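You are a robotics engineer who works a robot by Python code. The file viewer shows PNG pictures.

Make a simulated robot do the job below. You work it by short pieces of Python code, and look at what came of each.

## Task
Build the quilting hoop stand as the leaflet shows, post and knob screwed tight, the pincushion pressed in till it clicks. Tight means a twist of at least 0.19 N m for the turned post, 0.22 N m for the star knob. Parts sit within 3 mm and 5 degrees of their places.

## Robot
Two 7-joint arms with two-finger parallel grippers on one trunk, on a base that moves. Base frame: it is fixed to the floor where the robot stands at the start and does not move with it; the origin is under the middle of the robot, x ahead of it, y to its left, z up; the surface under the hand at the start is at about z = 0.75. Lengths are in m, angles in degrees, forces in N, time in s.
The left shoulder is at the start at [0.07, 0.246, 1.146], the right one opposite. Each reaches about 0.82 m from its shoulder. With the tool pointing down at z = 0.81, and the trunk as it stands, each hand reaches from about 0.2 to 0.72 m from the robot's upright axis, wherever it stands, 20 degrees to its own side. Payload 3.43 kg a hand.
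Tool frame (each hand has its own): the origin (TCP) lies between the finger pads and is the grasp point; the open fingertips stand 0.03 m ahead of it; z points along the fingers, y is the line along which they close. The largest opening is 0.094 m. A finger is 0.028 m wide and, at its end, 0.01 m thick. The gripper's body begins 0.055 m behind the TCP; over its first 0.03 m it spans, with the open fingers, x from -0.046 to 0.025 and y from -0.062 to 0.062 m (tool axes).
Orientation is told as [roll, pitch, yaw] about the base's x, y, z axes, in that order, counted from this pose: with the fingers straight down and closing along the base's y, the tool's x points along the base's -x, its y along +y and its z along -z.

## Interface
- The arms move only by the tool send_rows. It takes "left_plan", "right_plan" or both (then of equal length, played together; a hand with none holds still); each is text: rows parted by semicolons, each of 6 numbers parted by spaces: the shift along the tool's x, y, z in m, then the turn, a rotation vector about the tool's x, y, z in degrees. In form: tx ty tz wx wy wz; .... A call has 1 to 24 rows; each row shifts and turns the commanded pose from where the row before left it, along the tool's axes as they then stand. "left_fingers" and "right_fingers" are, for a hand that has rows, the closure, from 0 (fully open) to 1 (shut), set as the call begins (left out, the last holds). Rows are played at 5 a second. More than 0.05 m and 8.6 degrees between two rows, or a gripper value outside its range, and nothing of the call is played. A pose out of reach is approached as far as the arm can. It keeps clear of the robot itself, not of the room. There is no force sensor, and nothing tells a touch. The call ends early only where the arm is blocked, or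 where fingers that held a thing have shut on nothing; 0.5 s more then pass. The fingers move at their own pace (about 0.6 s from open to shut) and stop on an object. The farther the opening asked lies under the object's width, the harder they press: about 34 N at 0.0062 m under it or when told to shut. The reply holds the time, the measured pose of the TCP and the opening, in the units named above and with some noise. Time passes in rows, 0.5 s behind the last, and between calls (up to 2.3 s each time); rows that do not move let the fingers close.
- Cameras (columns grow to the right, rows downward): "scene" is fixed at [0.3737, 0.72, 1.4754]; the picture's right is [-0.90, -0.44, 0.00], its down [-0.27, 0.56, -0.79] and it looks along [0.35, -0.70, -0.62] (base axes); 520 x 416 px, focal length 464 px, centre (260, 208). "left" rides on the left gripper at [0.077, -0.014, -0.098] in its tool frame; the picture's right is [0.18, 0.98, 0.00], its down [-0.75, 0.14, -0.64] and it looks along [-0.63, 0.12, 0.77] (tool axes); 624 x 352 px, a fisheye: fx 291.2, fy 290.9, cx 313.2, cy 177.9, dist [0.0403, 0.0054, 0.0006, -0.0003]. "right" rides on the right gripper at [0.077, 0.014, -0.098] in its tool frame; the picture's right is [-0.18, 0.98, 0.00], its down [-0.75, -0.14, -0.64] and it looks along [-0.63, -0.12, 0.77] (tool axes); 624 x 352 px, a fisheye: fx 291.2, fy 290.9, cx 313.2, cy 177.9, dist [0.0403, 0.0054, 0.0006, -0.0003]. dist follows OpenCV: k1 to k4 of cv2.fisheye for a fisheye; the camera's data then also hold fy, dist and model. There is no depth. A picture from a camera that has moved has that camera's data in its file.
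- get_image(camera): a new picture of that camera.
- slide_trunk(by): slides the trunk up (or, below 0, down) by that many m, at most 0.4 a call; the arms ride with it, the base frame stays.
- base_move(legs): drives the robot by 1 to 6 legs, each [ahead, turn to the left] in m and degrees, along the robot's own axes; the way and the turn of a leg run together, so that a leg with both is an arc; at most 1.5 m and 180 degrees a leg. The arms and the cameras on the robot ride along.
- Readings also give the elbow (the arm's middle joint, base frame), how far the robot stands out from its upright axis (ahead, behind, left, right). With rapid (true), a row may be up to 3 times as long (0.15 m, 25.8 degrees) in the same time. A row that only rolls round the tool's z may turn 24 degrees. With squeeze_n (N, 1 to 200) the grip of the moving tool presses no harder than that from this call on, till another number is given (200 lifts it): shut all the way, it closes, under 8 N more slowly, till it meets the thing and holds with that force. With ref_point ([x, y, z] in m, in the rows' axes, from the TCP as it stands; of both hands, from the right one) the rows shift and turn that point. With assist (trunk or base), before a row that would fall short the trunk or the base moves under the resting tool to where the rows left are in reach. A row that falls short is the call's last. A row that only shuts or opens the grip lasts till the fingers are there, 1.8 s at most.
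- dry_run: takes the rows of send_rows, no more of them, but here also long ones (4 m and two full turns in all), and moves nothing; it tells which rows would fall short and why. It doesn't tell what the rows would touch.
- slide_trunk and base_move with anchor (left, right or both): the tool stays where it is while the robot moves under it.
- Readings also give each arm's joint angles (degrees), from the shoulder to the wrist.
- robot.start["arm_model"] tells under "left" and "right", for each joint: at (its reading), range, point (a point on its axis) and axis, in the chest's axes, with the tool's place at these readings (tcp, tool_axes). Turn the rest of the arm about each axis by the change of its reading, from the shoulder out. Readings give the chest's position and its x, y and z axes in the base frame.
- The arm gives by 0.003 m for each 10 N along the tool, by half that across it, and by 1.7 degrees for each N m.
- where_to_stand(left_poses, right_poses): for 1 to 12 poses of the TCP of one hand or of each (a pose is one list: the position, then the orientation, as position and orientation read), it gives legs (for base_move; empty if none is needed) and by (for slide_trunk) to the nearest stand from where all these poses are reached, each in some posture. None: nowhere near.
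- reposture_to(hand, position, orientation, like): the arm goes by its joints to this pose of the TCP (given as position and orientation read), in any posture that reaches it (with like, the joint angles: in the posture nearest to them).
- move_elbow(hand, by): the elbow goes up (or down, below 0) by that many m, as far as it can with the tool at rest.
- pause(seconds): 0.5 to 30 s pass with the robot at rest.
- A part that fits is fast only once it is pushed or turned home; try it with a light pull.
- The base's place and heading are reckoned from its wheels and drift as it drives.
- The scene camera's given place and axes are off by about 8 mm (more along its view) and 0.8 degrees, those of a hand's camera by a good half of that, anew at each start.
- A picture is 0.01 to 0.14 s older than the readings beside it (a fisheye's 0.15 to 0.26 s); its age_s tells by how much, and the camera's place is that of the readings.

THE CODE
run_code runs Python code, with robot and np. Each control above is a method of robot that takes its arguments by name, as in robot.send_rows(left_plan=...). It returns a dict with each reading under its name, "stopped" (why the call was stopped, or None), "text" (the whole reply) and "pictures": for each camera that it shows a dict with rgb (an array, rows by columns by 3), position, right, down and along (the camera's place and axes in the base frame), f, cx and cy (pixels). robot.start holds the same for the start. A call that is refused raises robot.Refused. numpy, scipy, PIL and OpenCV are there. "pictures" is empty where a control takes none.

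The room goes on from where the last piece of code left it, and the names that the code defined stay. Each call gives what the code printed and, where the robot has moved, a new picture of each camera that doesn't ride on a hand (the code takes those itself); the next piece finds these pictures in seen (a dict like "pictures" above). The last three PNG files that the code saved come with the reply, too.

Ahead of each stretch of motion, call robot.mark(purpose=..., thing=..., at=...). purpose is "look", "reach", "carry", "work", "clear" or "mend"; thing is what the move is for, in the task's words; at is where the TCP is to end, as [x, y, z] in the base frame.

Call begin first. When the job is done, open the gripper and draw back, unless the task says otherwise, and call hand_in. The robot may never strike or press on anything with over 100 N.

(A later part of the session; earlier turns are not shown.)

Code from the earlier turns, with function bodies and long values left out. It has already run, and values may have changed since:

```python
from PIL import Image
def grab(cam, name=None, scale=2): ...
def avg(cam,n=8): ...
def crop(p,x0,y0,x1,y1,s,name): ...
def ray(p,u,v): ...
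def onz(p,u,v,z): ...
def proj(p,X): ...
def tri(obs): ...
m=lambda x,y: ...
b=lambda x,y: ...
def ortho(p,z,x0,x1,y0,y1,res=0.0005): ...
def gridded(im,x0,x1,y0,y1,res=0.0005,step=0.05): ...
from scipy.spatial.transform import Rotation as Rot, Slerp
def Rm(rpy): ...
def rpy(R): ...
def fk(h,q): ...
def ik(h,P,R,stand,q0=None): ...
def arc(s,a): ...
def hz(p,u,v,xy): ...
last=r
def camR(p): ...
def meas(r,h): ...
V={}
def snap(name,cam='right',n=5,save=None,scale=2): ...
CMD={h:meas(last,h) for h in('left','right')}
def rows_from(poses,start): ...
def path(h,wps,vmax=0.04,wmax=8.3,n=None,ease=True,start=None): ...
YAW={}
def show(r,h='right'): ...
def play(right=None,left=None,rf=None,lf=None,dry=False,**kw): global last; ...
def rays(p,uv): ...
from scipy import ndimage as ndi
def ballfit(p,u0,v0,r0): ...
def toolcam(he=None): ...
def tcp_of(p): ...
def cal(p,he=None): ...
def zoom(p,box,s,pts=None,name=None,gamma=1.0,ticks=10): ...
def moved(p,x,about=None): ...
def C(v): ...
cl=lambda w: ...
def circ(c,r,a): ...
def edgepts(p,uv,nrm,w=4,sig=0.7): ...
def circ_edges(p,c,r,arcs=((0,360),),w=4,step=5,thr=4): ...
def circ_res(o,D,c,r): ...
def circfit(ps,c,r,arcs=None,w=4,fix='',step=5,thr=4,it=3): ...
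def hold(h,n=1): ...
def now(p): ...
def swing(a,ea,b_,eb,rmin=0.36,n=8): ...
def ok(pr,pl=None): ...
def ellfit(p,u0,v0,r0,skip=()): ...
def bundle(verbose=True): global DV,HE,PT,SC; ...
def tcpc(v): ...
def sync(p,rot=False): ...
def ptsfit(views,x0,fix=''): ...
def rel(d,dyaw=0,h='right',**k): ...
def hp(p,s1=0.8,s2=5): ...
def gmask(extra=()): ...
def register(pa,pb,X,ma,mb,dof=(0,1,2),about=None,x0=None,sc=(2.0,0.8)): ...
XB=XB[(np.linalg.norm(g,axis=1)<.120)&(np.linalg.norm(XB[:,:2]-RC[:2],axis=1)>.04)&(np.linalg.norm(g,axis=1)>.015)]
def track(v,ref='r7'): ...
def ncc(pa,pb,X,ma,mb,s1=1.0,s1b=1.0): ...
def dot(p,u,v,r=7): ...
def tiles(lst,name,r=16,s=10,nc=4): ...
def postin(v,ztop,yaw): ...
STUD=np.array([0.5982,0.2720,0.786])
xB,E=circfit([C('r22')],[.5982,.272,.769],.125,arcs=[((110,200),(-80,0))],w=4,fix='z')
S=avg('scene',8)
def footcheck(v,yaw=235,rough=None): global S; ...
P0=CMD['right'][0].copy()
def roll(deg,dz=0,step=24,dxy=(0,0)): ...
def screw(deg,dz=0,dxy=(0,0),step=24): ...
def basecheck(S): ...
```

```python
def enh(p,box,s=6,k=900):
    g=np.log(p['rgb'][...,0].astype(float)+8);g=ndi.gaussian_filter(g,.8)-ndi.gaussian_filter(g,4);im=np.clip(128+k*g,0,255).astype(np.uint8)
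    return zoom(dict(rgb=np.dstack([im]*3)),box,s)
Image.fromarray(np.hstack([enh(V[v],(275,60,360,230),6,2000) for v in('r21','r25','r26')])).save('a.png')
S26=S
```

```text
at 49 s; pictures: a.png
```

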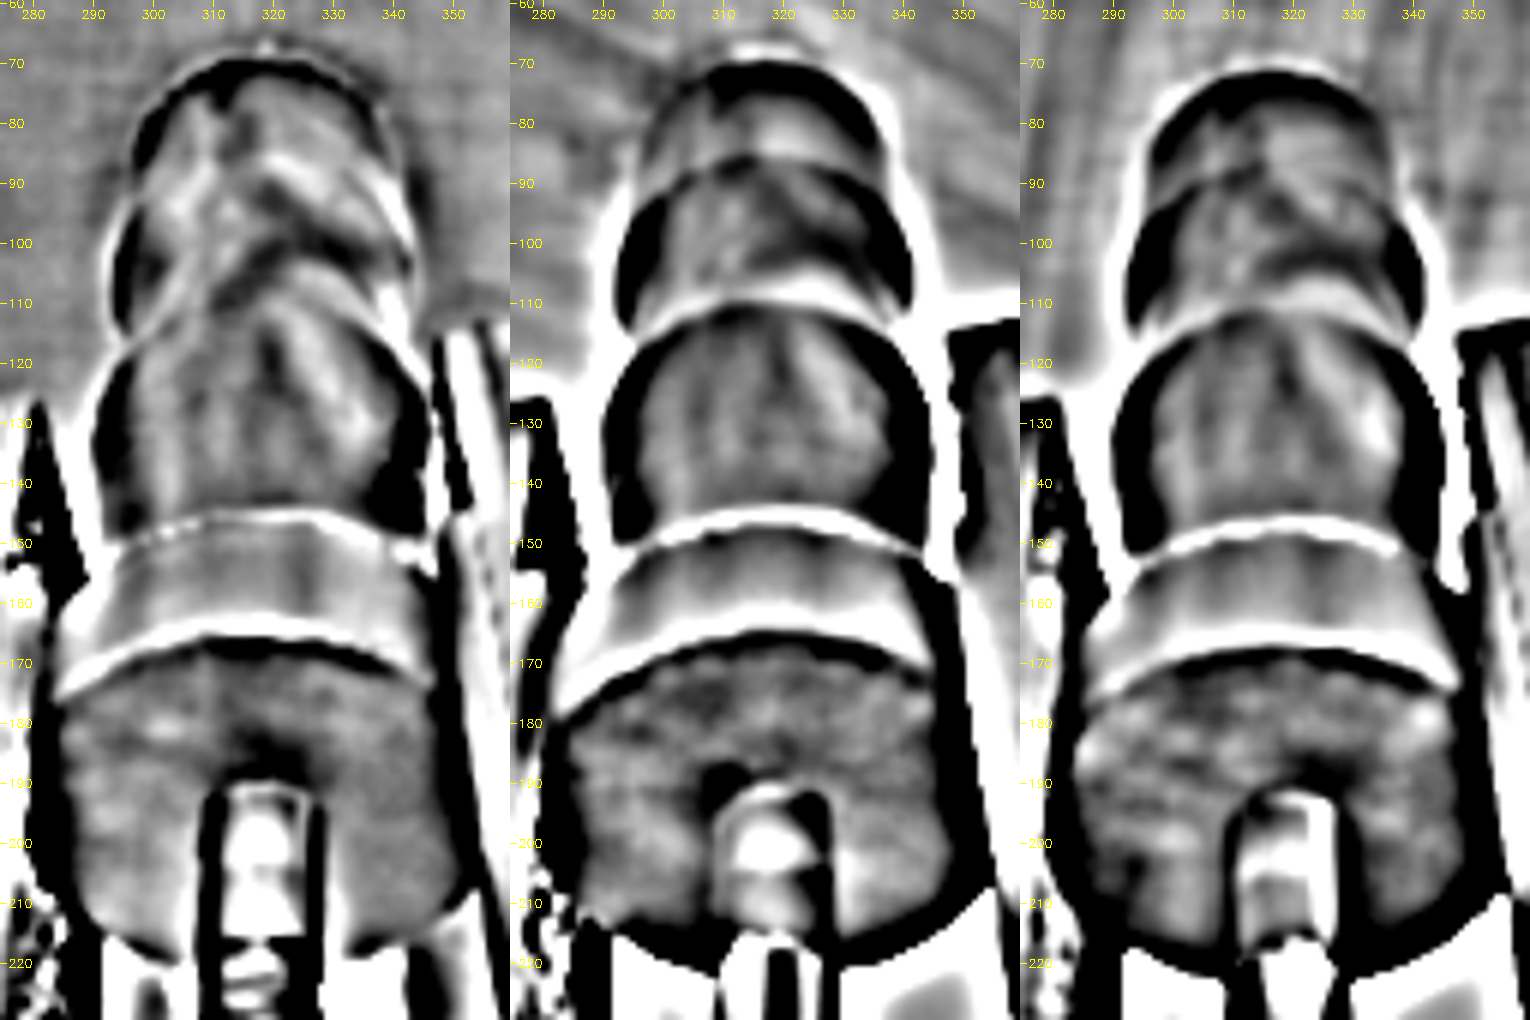

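```python
pr=screw(205,-.001)
if ok(pr):
    robot.mark(purpose='work',thing='turned post',at=[0.598,0.272,0.870])
    play(pr)
    footcheck('r27',YAW['right']);basecheck(S)
    Image.fromarray(np.hstack([enh(V[v],(275,60,360,230),5,2000) for v in('r26','r27')])).save('b.png')
```

```text
10 every row is in reach
t 51.5 right pos [0.5983 0.2726 0.8722] ori [0.1, 0.2, -79.9] open 0.033 q [136.3, -16.5, 13.0, 100.6, 14.6, -38.6, 144.3] | cmd [0.5954 0.2732 0.8708] [  0.   0. -80.] err mm [ 2.9 -0.6  1.4] stopped None
tcp by cam [0.5985 0.2715 0.8712] [  0.13   0.21 -79.95] dev mm [ 3.1 -1.7  0.4] dev deg [ 0.23 -0.09  0.05]
circle [0.5987 0.2705 0.7683 0.1254] n 29 med 0.09
circle [0.5981 0.2727 0.7761 0.0158] n 57 med 0.09
foot [0.5981 0.2727 0.7761] stud-foot [ 0.0001 -0.0007  0.0099] tcp rel base [0.5982 0.2733 0.8719]
cushion dots [302.71 338.71 296.46 343.9  294.3  335.51]
at 51 s; pictures: scene, a.png, s.png, b.png
```

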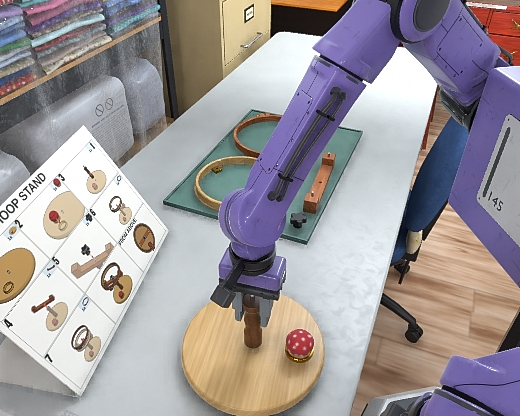

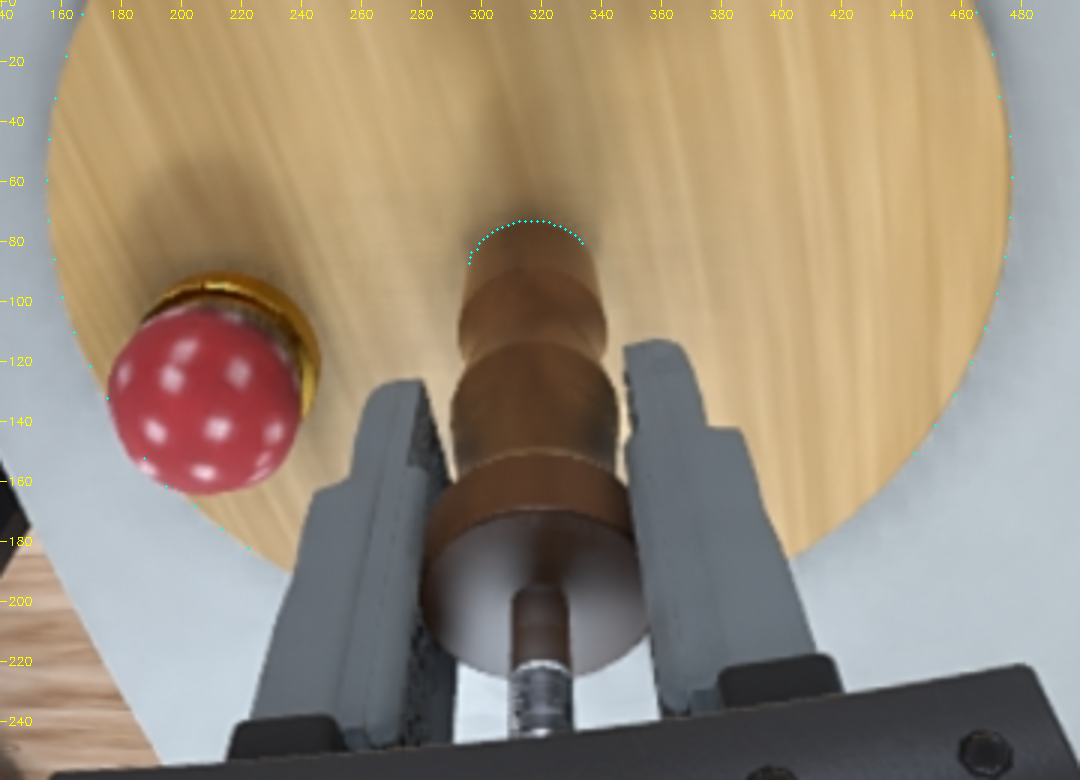

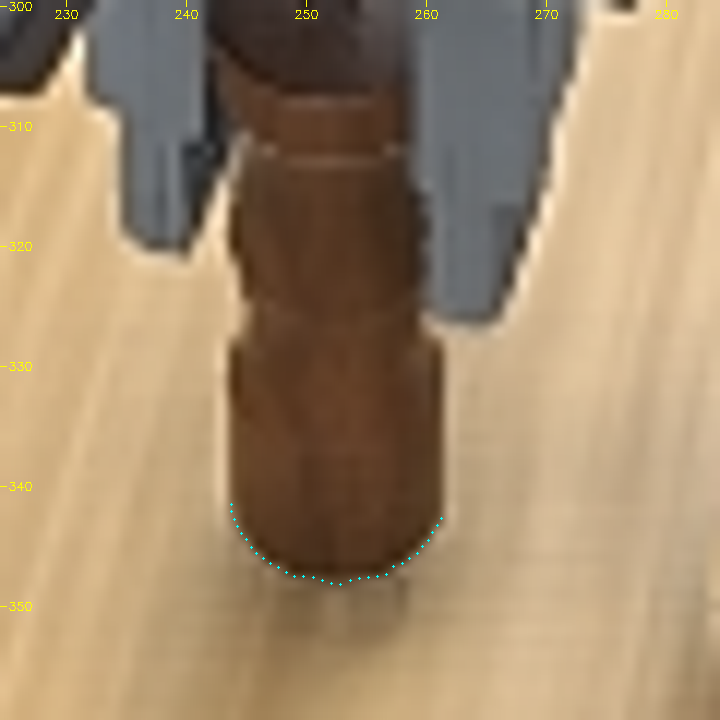

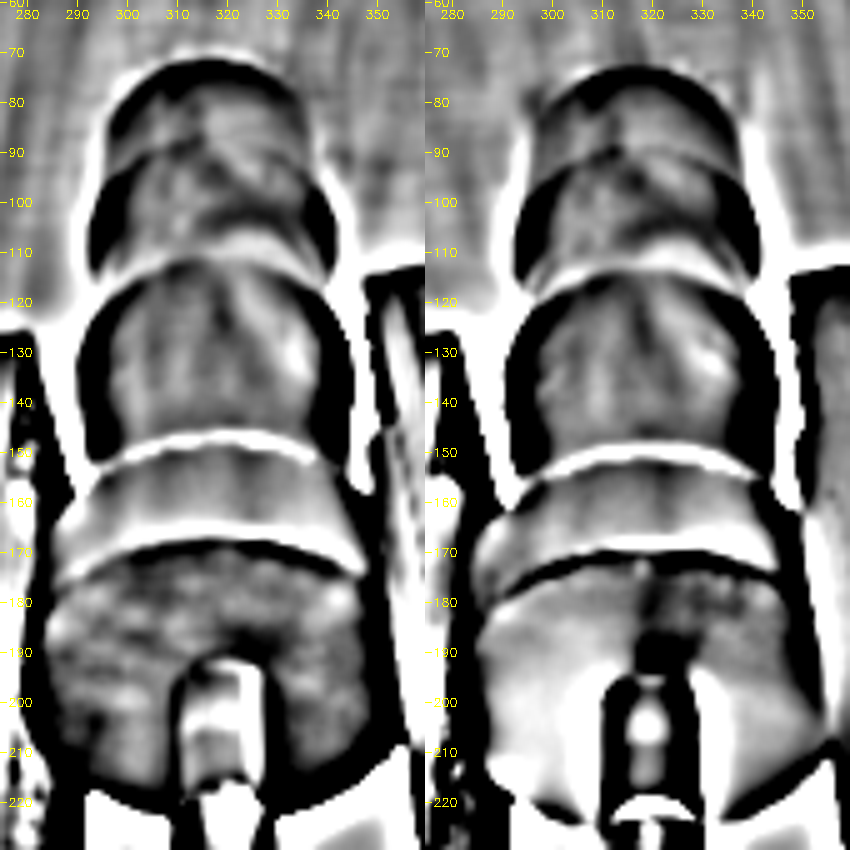

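```python
def pre(pr,n=1): return ([CMD['right']]*n+pr[0],pr[1])
robot.mark(purpose='work',thing='turned post',at=[0.598,0.272,0.870])
pr=pre(screw(-320,0))
if ok(pr):
    play(pr,rf=cl(0.048))
    footcheck('r28',YAW['right']);basecheck(S);postin('r28',-.012,YAW['right'])
```

```text
16 every row is in reach
t 55.4 right pos [0.5964 0.2728 0.8703] ori [0.3, -0.1, -119.6] open 0.0479 q [102.0, 29.6, 62.5, 100.7, -60.6, -79.8, -112.9] | cmd [0.5954 0.2732 0.8708] [   0.    0. -120.] err mm [ 1.  -0.4 -0.5] stopped None
tcp by cam [0.5973 0.2713 0.8685] [   0.21   -0.08 -119.71] dev mm [ 1.9 -1.9 -2.3] dev deg [-0.17 -0.14  0.29]
circle [0.5979 0.2707 0.7677 0.1254] n 29 med 0.1
circle [0.5984 0.2725 0.7753 0.0158] n 57 med 0.11
foot [0.5984 0.2725 0.7753] stud-foot [-0.0002 -0.0005  0.0107] tcp rel base [0.5978 0.2728 0.8698]
cushion dots [302.7  338.71 296.45 343.94 294.3  335.5 ]
circle [0.5969 0.2683 0.8805 0.0168] n 33 med 0.4
circle [0.5977 0.2706 0.7725 0.0157] n 25 med 0.1
top [-0.0028  0.0011 -0.012 ] foot [-0.0003  0.0003  0.096 ]
at 55 s; pictures: scene, a.png, s.png
```

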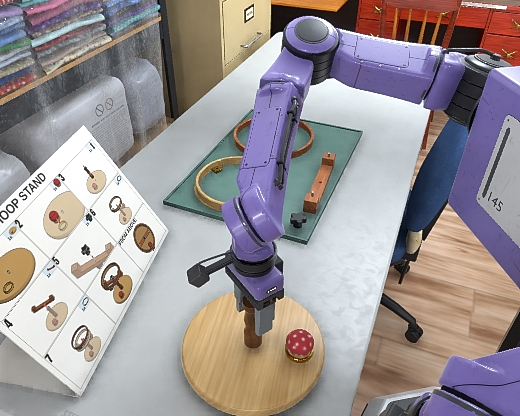

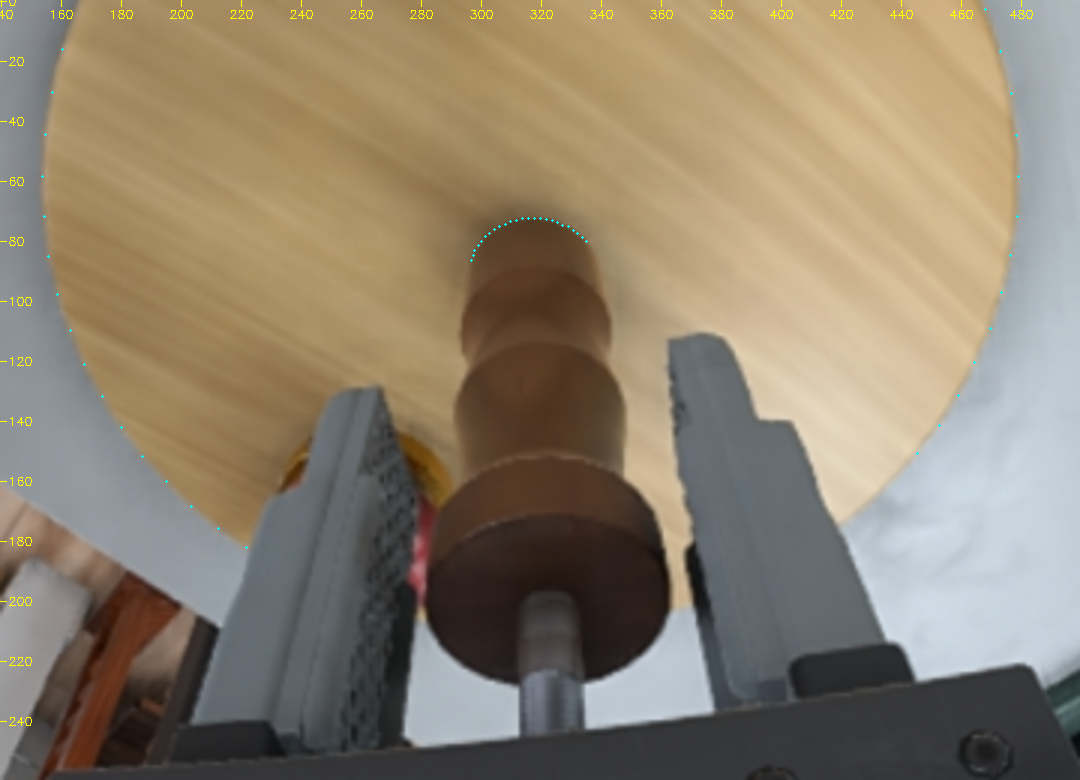

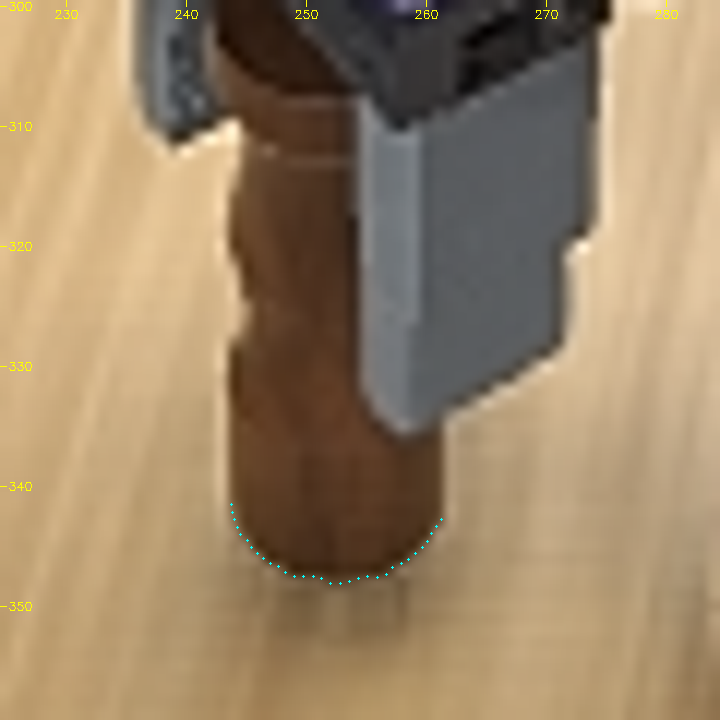

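```python
robot.mark(purpose='work',thing='turned post',at=[0.598,0.272,0.869])
CMDp=CMD['right']
pr=pre(screw(320,-.0015,(.001,-.0005)))
if ok(pr):
    play(pr,rf=1.0,squeeze_n=9)
    footcheck('r29',YAW['right']);basecheck(S)
    Image.fromarray(np.hstack([enh(V[v],(275,60,360,230),5,2000) for v in('r28','r29')])).save('b.png')
```

```text
16 every row is in reach
t 60.1 right pos [0.5983 0.2708 0.8666] ori [-0.2, 0.0, -80.1] open 0.033 q [135.6, -16.2, 13.1, 100.4, 13.8, -38.4, 144.9] | cmd [0.5964 0.2727 0.8693] [  0.   0. -80.] err mm [ 1.9 -1.9 -2.7] stopped None
tcp by cam [0.5977 0.2715 0.8669] [ -0.14   0.07 -80.27] dev mm [ 1.3 -1.2 -2.4] dev deg [ 0.04  0.15 -0.27]
circle [0.5975 0.271  0.7678 0.1254] n 29 med 0.12
circle [0.5983 0.2724 0.7743 0.0158] n 57 med 0.09
foot [0.5983 0.2724 0.7743] stud-foot [-0.0001 -0.0004  0.0117] tcp rel base [0.5986 0.2728 0.8682]
cushion dots [302.72 338.71 296.46 343.91 294.31 335.51]
at 60 s; pictures: scene, a.png, s.png, b.png
```

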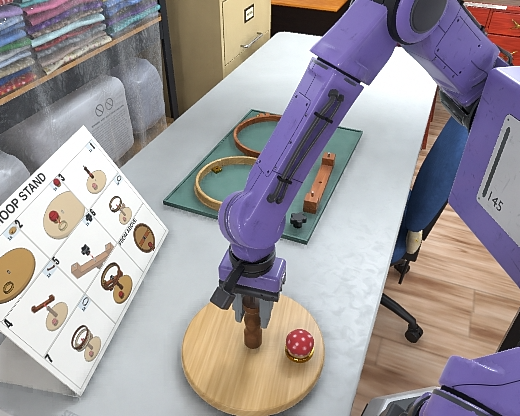

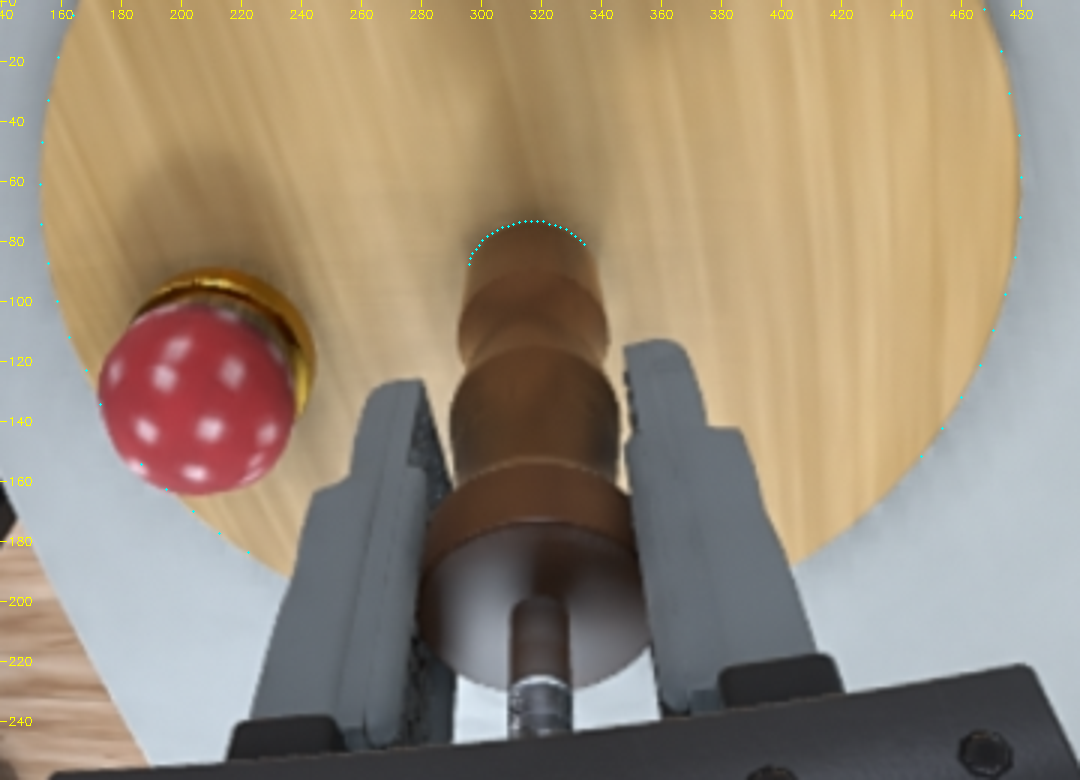

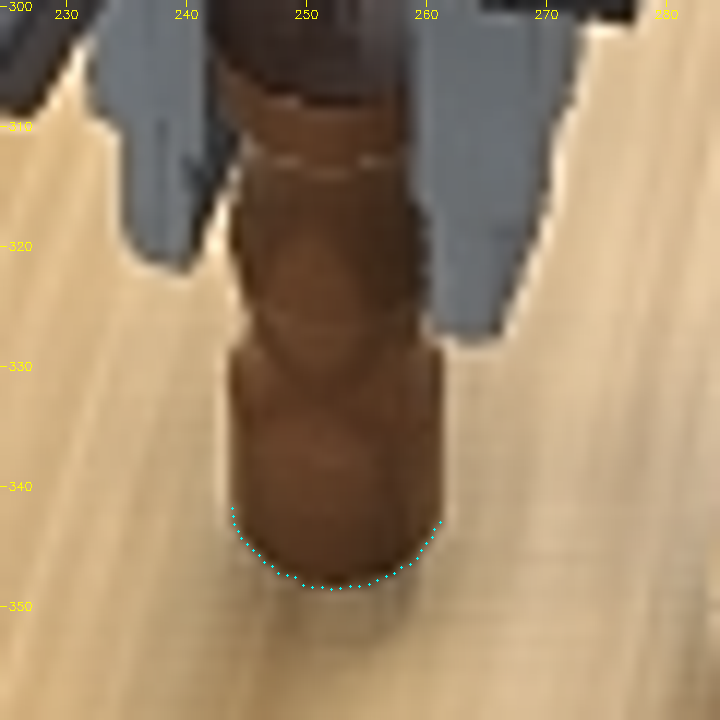

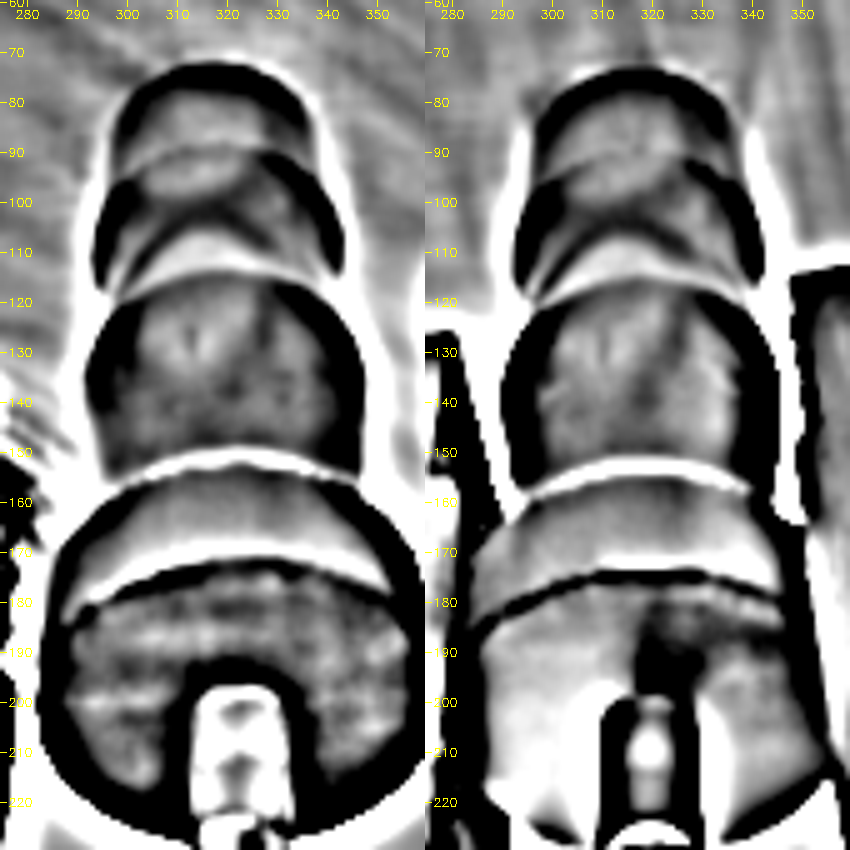

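```python
robot.mark(purpose='work',thing='turned post',at=[0.598,0.272,0.868])
play(pre(screw(-320,0.001)),rf=cl(0.048))
p=snap('r30');now(p)
play(pre(screw(320,-.001)),rf=1.0,squeeze_n=9)
footcheck('r31',YAW['right']);basecheck(S)
Image.fromarray(np.hstack([enh(V[v],(275,60,360,230),5,2000) for v in('r30','r31')])).save('b.png')
```

```text
t 64.0 right pos [0.5975 0.2716 0.8703] ori [0.3, 0.1, -119.8] open 0.048 q [101.7, 29.7, 62.6, 100.6, -60.9, -79.8, -112.7] | cmd [0.5964 0.2727 0.8703] [   0.    0. -120.] err mm [ 1.1 -1.1 -0. ] stopped None
tcp by cam [0.5975 0.2727 0.8705] [   0.33    0.06 -119.85] dev mm [ 1.1 -0.   0.2] dev deg [-0.11 -0.32  0.15]
t 68.7 right pos [0.5987 0.2741 0.8691] ori [0.2, -0.3, -80.3] open 0.0332 q [135.4, -15.5, 13.8, 100.4, 11.3, -38.2, 147.2] | cmd [0.5964 0.2727 0.8693] [  0.   0. -80.] err mm [ 2.3  1.4 -0.2] stopped None
tcp by cam [0.5982 0.2728 0.8683] [  0.16   0.   -80.4 ] dev mm [ 1.8  0.1 -1. ] dev deg [ 0.03 -0.16 -0.4 ]
circle [0.5995 0.2711 0.7689 0.1254] n 29 med 0.2
circle [0.5977 0.2726 0.7741 0.0158] n 57 med 0.07
foot [0.5977 0.2726 0.7741] stud-foot [ 0.0005 -0.0006  0.0119] tcp rel base [0.5972 0.2739 0.8684]
cushion dots [302.72 338.7  296.46 343.9  294.32 335.5 ]
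at 69 s; pictures: scene, a.png, s.png, b.png
```

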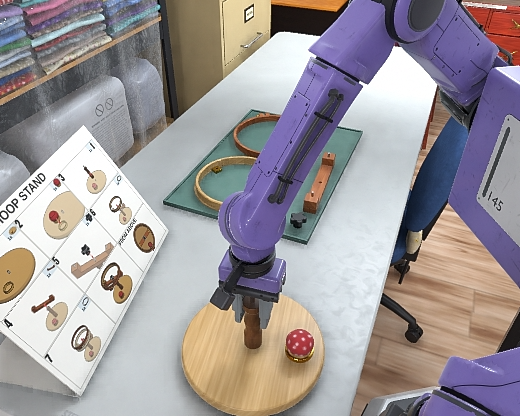

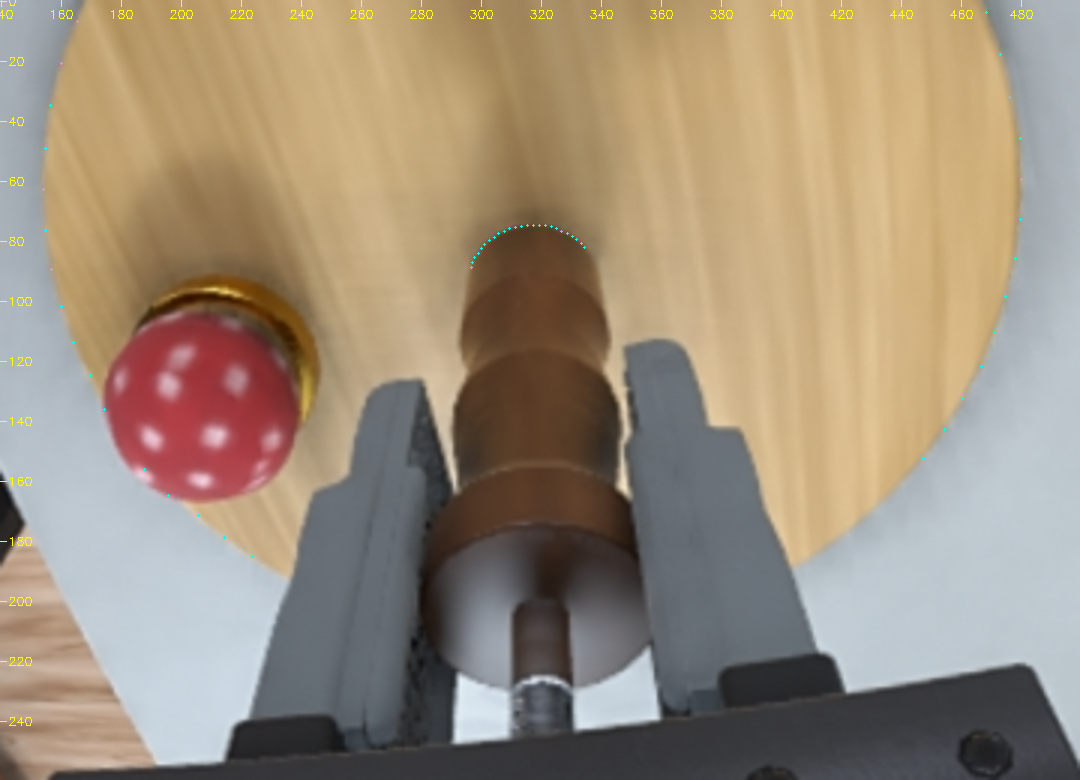

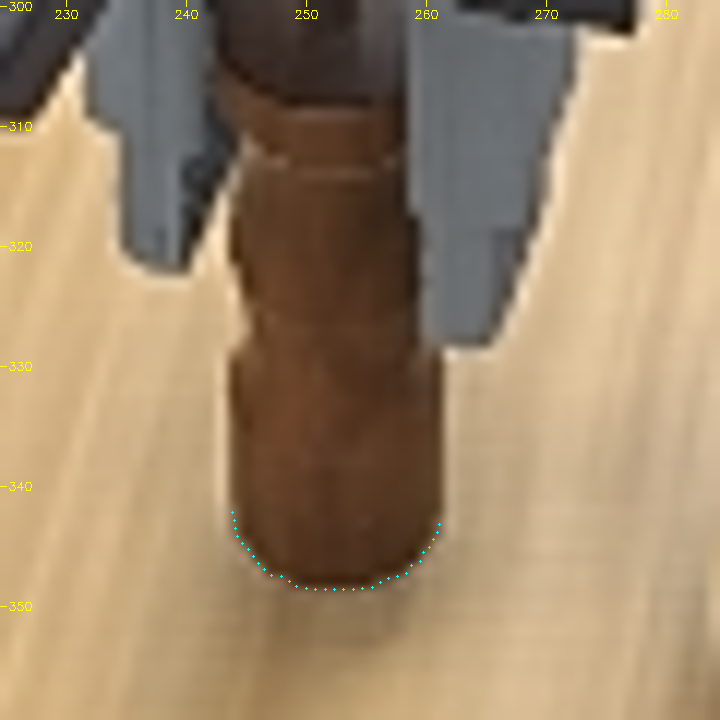

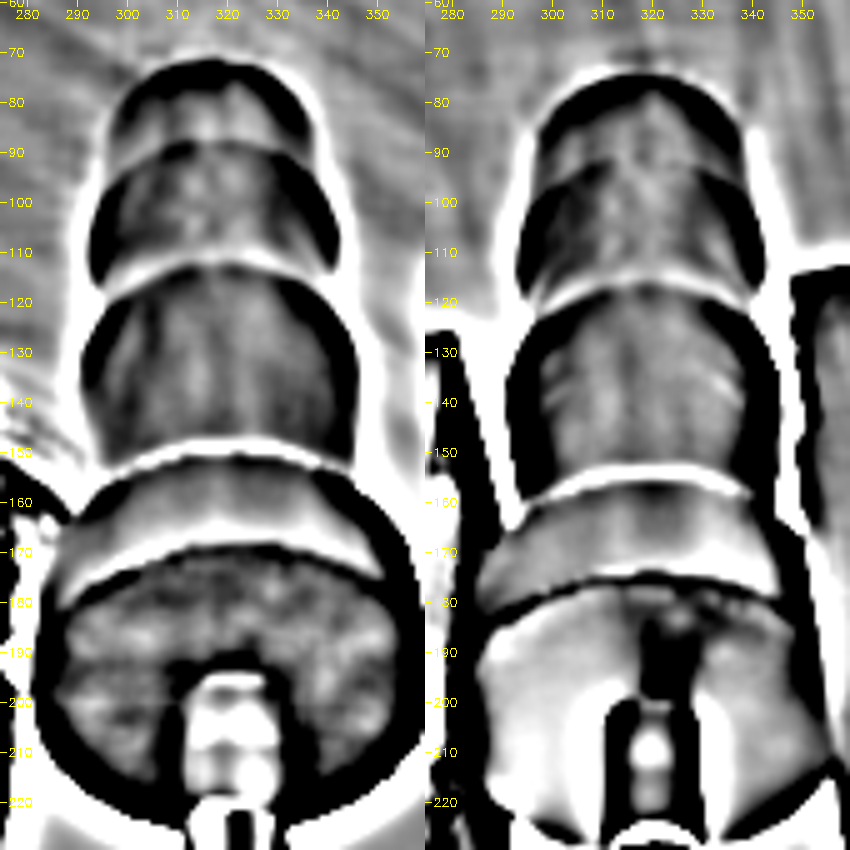

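```python
robot.mark(purpose='work',thing='turned post',at=[0.598,0.272,0.868])
S31=S
play(pre(roll(12,step=4.1),3),rf=1.0,squeeze_n=17)
footcheck('r32',YAW['right']);basecheck(S)
Image.fromarray(np.hstack([enh(V[v],(275,60,360,230),5,2000) for v in('r31','r32')])).save('b.png')
mk4=gmask([[(205,260),(250,105),(285,60),(350,60),(378,108),(425,225)]])
XBn=XB+[-.0035,-.001,0]
def relpose(v,ref,X=XBn,mm=mk4):
    ab=tcp_of(V[v])[0];x,c,n=register(cal(V[ref]),cal(V[v]),X,mm,mm,dof=(0,1,2,5),about=ab);print(v,'vs',ref,ab+x[:3],'yaw',rpy(tcp_of(V[v])[1])[2]+np.degrees(x[5]),c,n)
for v in('r27','r29','r31','r32'):relpose(v,'r27')
```

```text
t 70.3 right pos [0.5988 0.2741 0.8691] ori [0.2, -0.2, -92.2] open 0.0327 q [135.8, -16.5, 13.1, 100.4, 13.7, -38.4, 157.4] | cmd [0.5964 0.2727 0.8693] [  0.   0. -92.] err mm [ 2.4  1.4 -0.2] stopped None
tcp by cam [0.5999 0.2728 0.8689] [  0.14  -0.05 -92.28] dev mm [ 3.5  0.1 -0.4] dev deg [-0.05 -0.14 -0.28]
circle [0.5995 0.2714 0.7694 0.1254] n 28 med 0.09
circle [0.5983 0.272  0.7727 0.0158] n 57 med 0.08
foot [0.5983 0.272  0.7727] stud-foot [-0.0001  0.      0.0133] tcp rel base [0.5988 0.2737 0.8685]
cushion dots [302.71 338.7  296.45 343.91 294.31 335.51]
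r27 vs r27 [0.5985 0.2715 0.8712] yaw -79.94869365805295 1.0 16981
r29 vs r27 [0.5987 0.2716 0.8674] yaw -78.69972193414492 0.98 16852
r31 vs r27 [0.5977 0.2726 0.8677] yaw -79.3964435696561 0.99 16801
r32 vs r27 [0.5988 0.2726 0.8672] yaw -91.73379811973732 0.71 15309
at 70 s; pictures: scene, a.png, s.png, b.png
```

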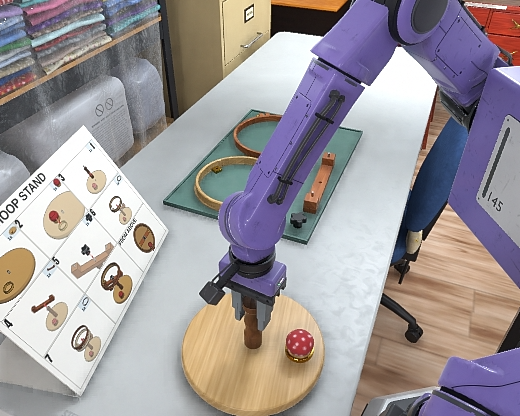

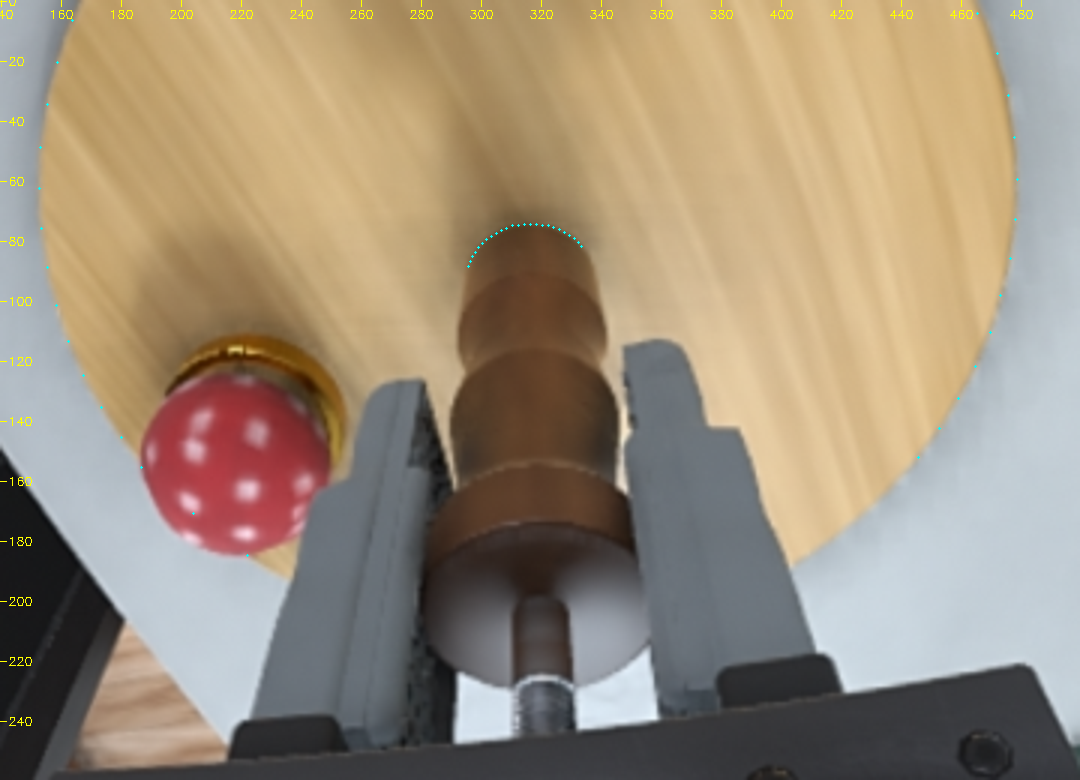

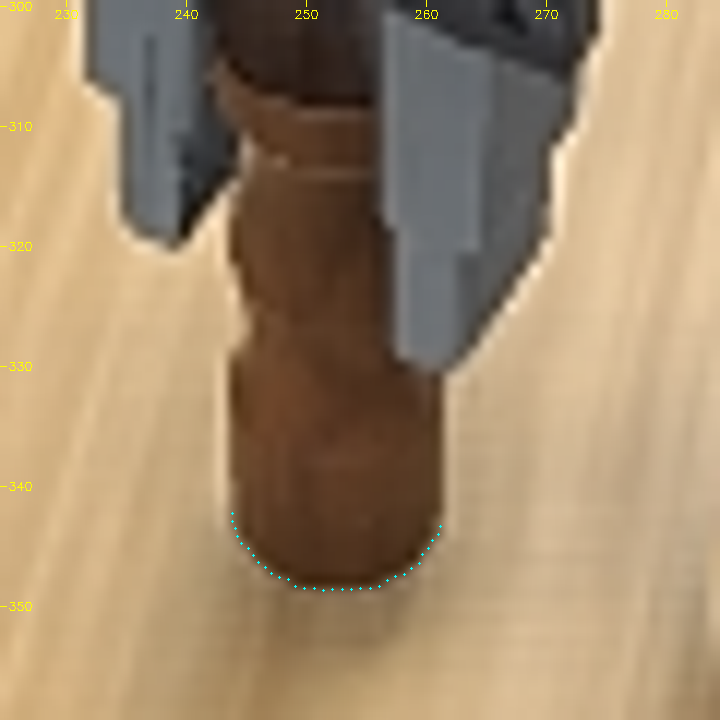

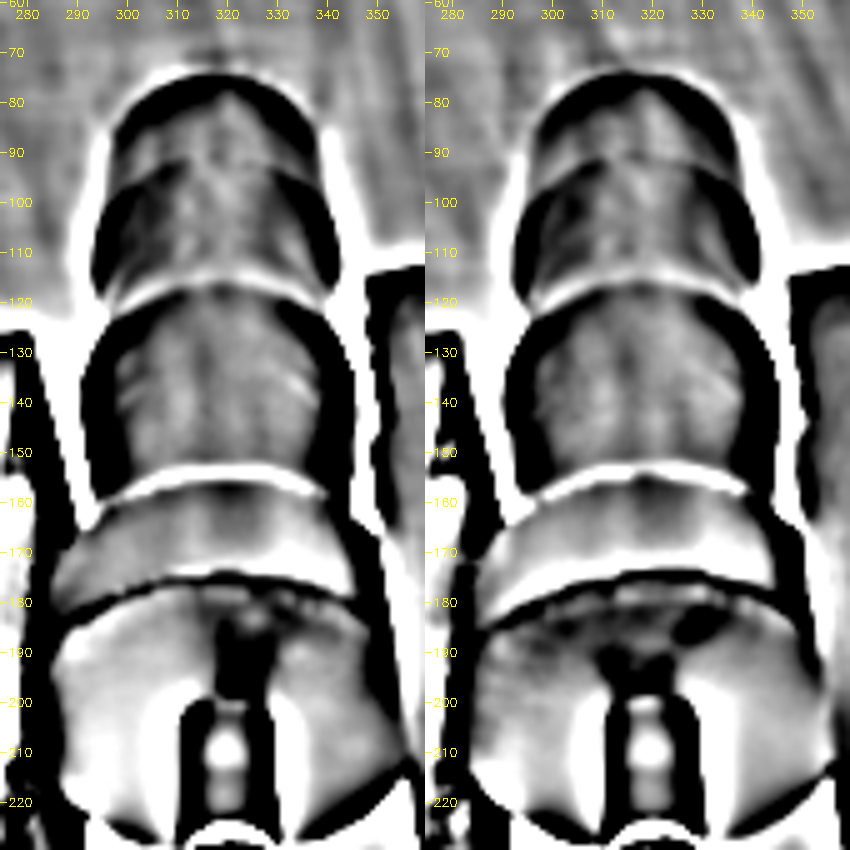

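```python
def bgpose(v,ref,mm=mk4):
    pa,pb=cal(V[ref]),cal(V[v]);Xs=[]
    for u in range(34,590,3):
        for w in range(6,346,3):
            if not mm[w,u]:continue
            o,d=ray(pa,u,w)
            if d[2]>-.3:X=o+2.5*d
            else:
                X=o+d*(.7725-o[2])/d[2]
                if np.linalg.norm(X[:2]-STUD[:2])>.125:
                    X=o+d*(.755-o[2])/d[2]
                    if not(.42<X[0]<1.15 and -1.3<X[1]<.55):X=o+d*min(2.5,-o[2]/d[2])
            Xs.append(X)
    ab=tcp_of(V[v])[0];x,c,n=register(pa,pb,np.array(Xs),mm,mm,dof=range(6),about=ab)
    R=Rot.from_rotvec(x[3:]).as_matrix()@tcp_of(V[v])[1];print(v,'vs',ref,ab+x[:3],rpy(R).round(2),'cmd yaw',rpy(V[v]['cmd'][1])[2].round(2),c,n)
for v in('r29','r31','r32'):bgpose(v,'r27')
Image.fromarray(np.hstack([enh(V[v],(285,65,350,180),4,2000) for v in('r25','r27','r28','r29','r30','r31')])).save('b.png')
Image.fromarray(np.hstack([zoom(s_,(235,300,270,360),12,gamma=.7) for s_ in(S26,S31,S)])).save('s.png')
```

```text
r29 vs r27 [0.5984 0.2712 0.8673] [ -0.01   0.05 -78.66] cmd yaw -80.0 0.97 13242
r31 vs r27 [0.5983 0.2727 0.8675] [ -0.14   0.02 -79.4 ] cmd yaw -80.0 0.94 13278
r32 vs r27 [0.5986 0.2719 0.8672] [  0.11   0.8  -90.88] cmd yaw -92.0 0.51 9999
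at 70 s; pictures: b.png, s.png
```

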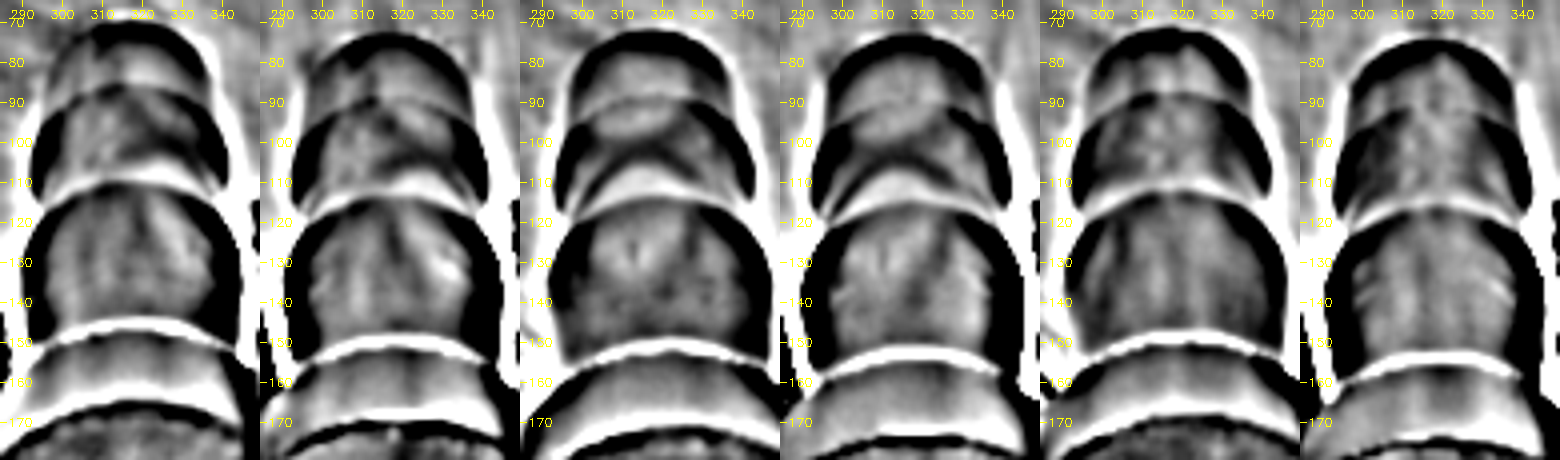

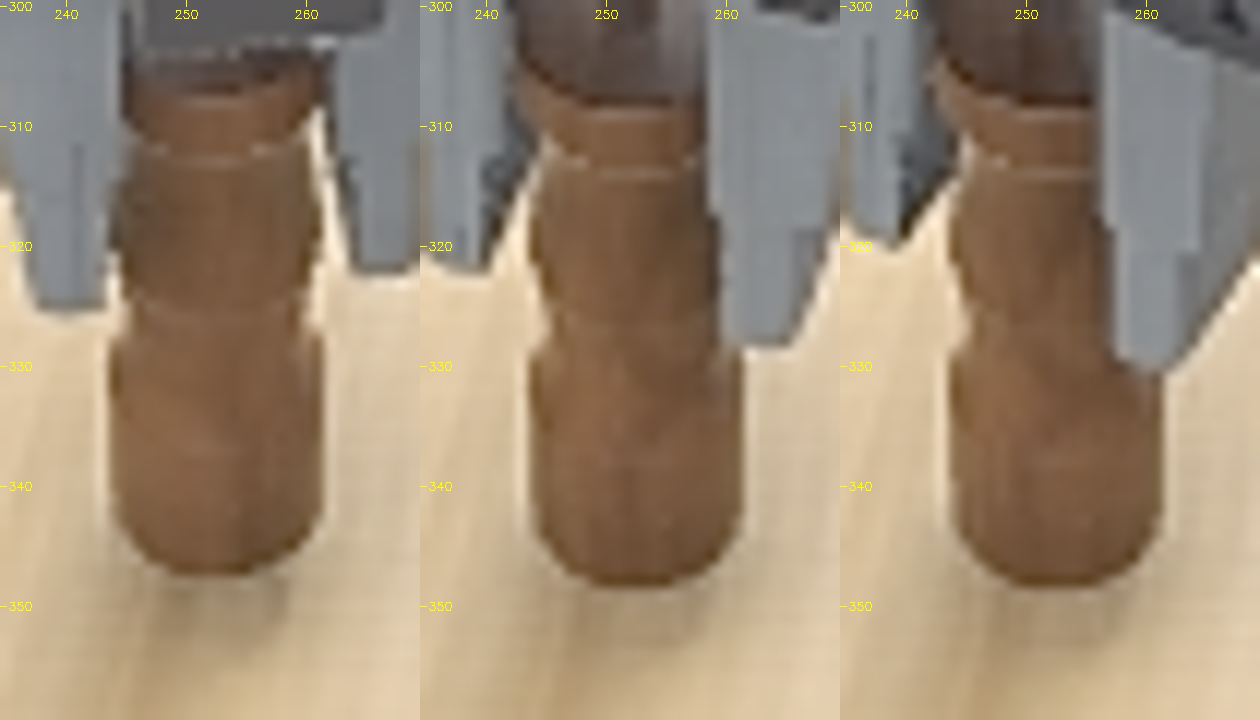

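```python
def post(pr,n=1): return (pr[0]+[pr[0][-1]]*n,pr[1])
robot.mark(purpose='work',thing='turned post',at=[0.598,0.272,0.868])
play(pre(screw(-232,0.0)),rf=cl(0.048))
p=snap('r33');now(p)
play(post(pre(screw(112,0))),rf=1.0,squeeze_n=13)
footcheck('r34',YAW['right']);basecheck(S)
Image.fromarray(np.hstack([enh(V[v],(275,60,360,230),5,2000) for v in('r33','r34')])).save('b.png')
```

```text
t 73.6 right pos [0.5975 0.2715 0.8688] ori [0.2, -0.1, 140.1] open 0.0478 q [112.9, 23.0, 48.8, 100.5, -53.4, -66.5, -20.3] | cmd [0.5964 0.2727 0.8693] [  0.   0. 140.] err mm [ 1.1 -1.2 -0.5] stopped None
tcp by cam [0.5954 0.2717 0.8687] [  0.15   0.01 140.2 ] dev mm [-1.  -1.  -0.6] dev deg [-0.12  0.09  0.2 ]
t 76.5 right pos [0.5974 0.2722 0.8679] ori [-0.1, 0.3, 27.8] open 0.033 q [126.7, 6.1, 29.8, 100.3, -31.5, -47.6, 72.9] | cmd [0.5964 0.2727 0.8693] [ 0.  0. 28.] err mm [ 1.  -0.5 -1.4] stopped None
tcp by cam [0.5978 0.2725 0.8687] [-0.11  0.43 27.84] dev mm [ 1.4 -0.2 -0.6] dev deg [-0.29  0.33 -0.16]
circle [0.599  0.2725 0.7699 0.1254] n 30 med 0.1
circle [0.598  0.2723 0.7738 0.0158] n 57 med 0.1
foot [0.598  0.2723 0.7738] stud-foot [ 0.0002 -0.0003  0.0122] tcp rel base [0.5972 0.2722 0.8677]
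cushion dots [302.92 338.55 296.67 343.76 294.61 335.41]
at 76 s; pictures: scene, a.png, s.png, b.png
```

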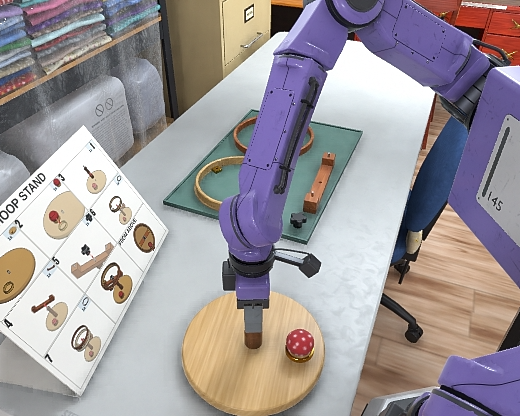

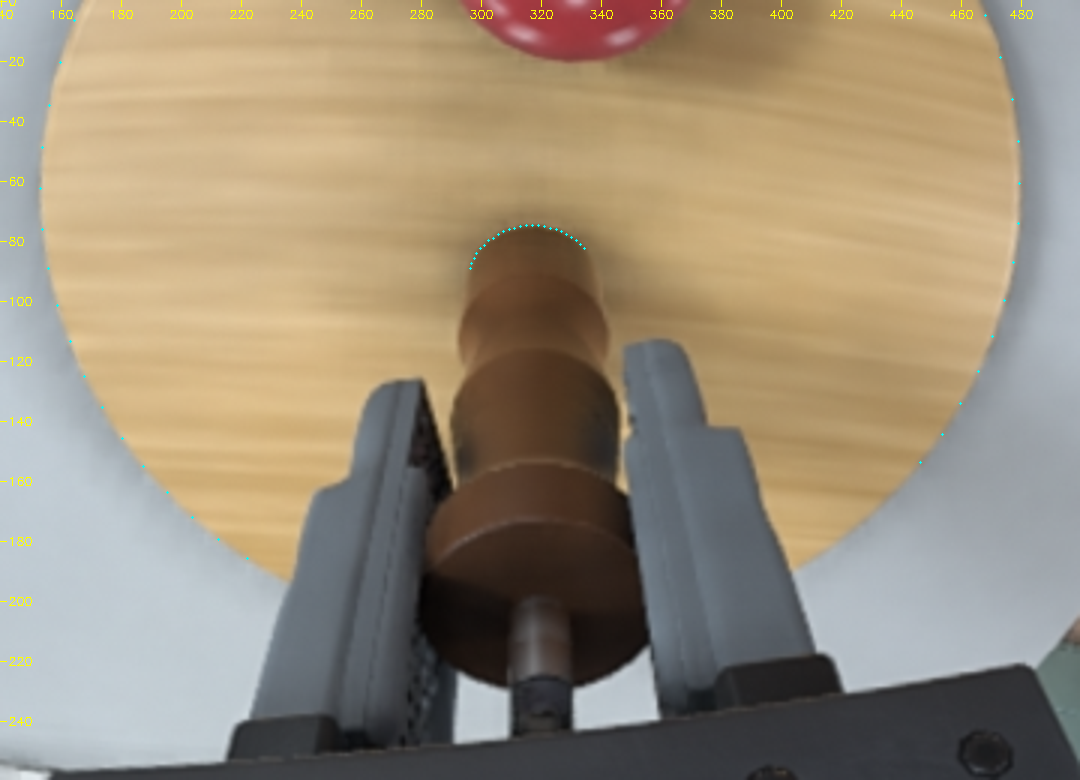

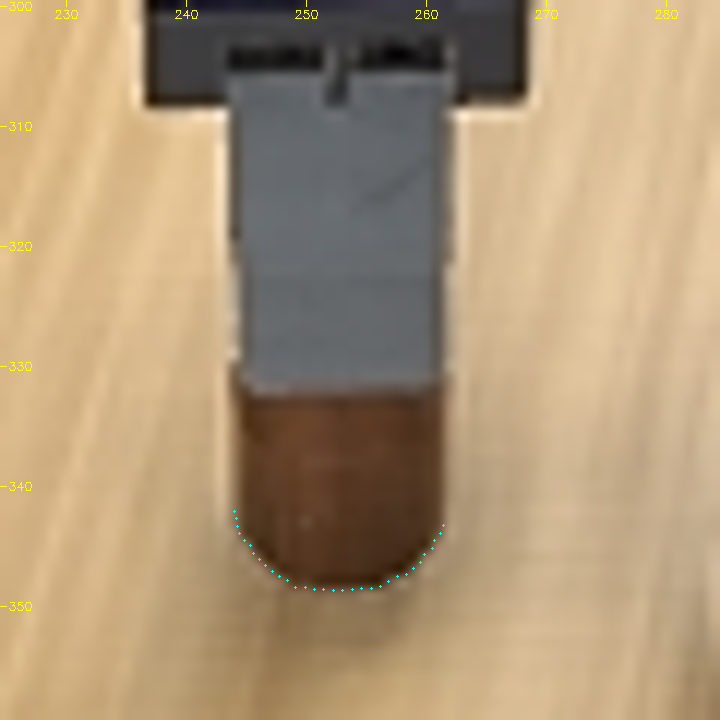

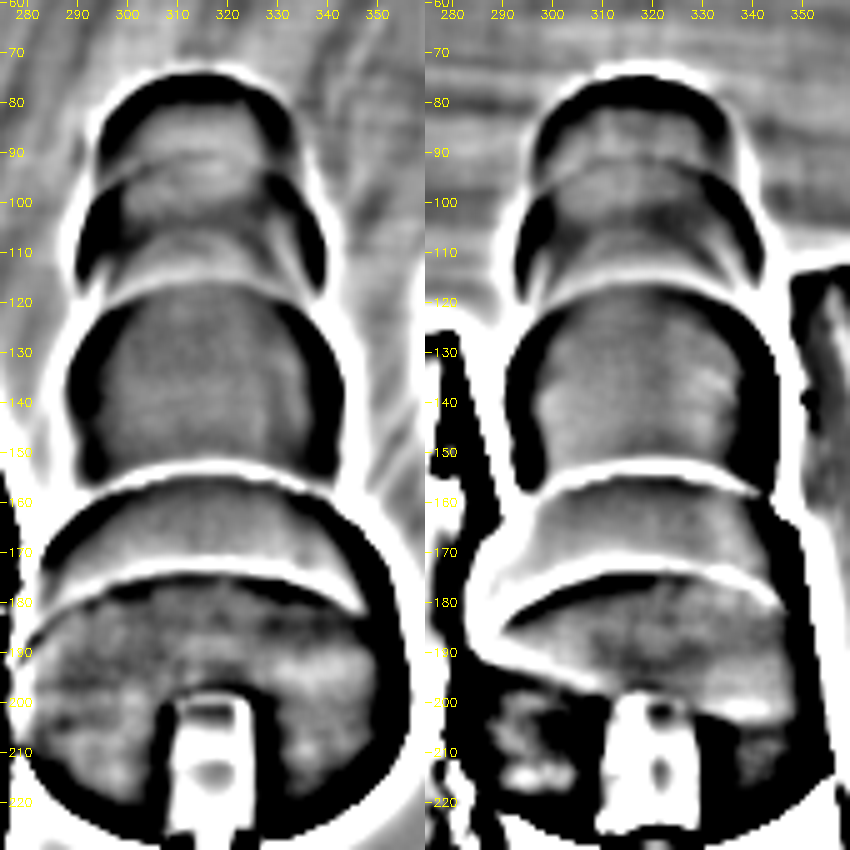

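```python
robot.mark(purpose='work',thing='turned post',at=[0.598,0.272,0.868])
play(post(screw(60,0,step=15)))
footcheck('r35',YAW['right']);basecheck(S)
Image.fromarray(np.hstack([enh(V[v],(275,60,360,230),5,2000) for v in('r33','r34','r35')])).save('b.png')
```

```text
t 78.0 right pos [0.5974 0.2723 0.8678] ori [-0.2, 0.0, -31.7] open 0.033 q [132.5, -6.0, 20.3, 100.4, -9.4, -40.0, 114.3] | cmd [0.5964 0.2727 0.8693] [  0.   0. -32.] err mm [ 1.  -0.4 -1.5] stopped None
tcp by cam [0.5991 0.2735 0.8686] [ -0.14   0.   -31.78] dev mm [ 2.7  0.8 -0.7] dev deg [-0.12  0.08  0.22]
circle [0.6003 0.2726 0.7702 0.1254] n 30 med 0.18
circle [0.5978 0.2728 0.7743 0.0158] n 57 med 0.1
foot [0.5978 0.2728 0.7743] stud-foot [ 0.0004 -0.0008  0.0117] tcp rel base [0.5972 0.2732 0.8674]
cushion dots [302.92 338.56 296.67 343.77 294.62 335.4 ]
at 78 s; pictures: scene, a.png, s.png, b.png
```

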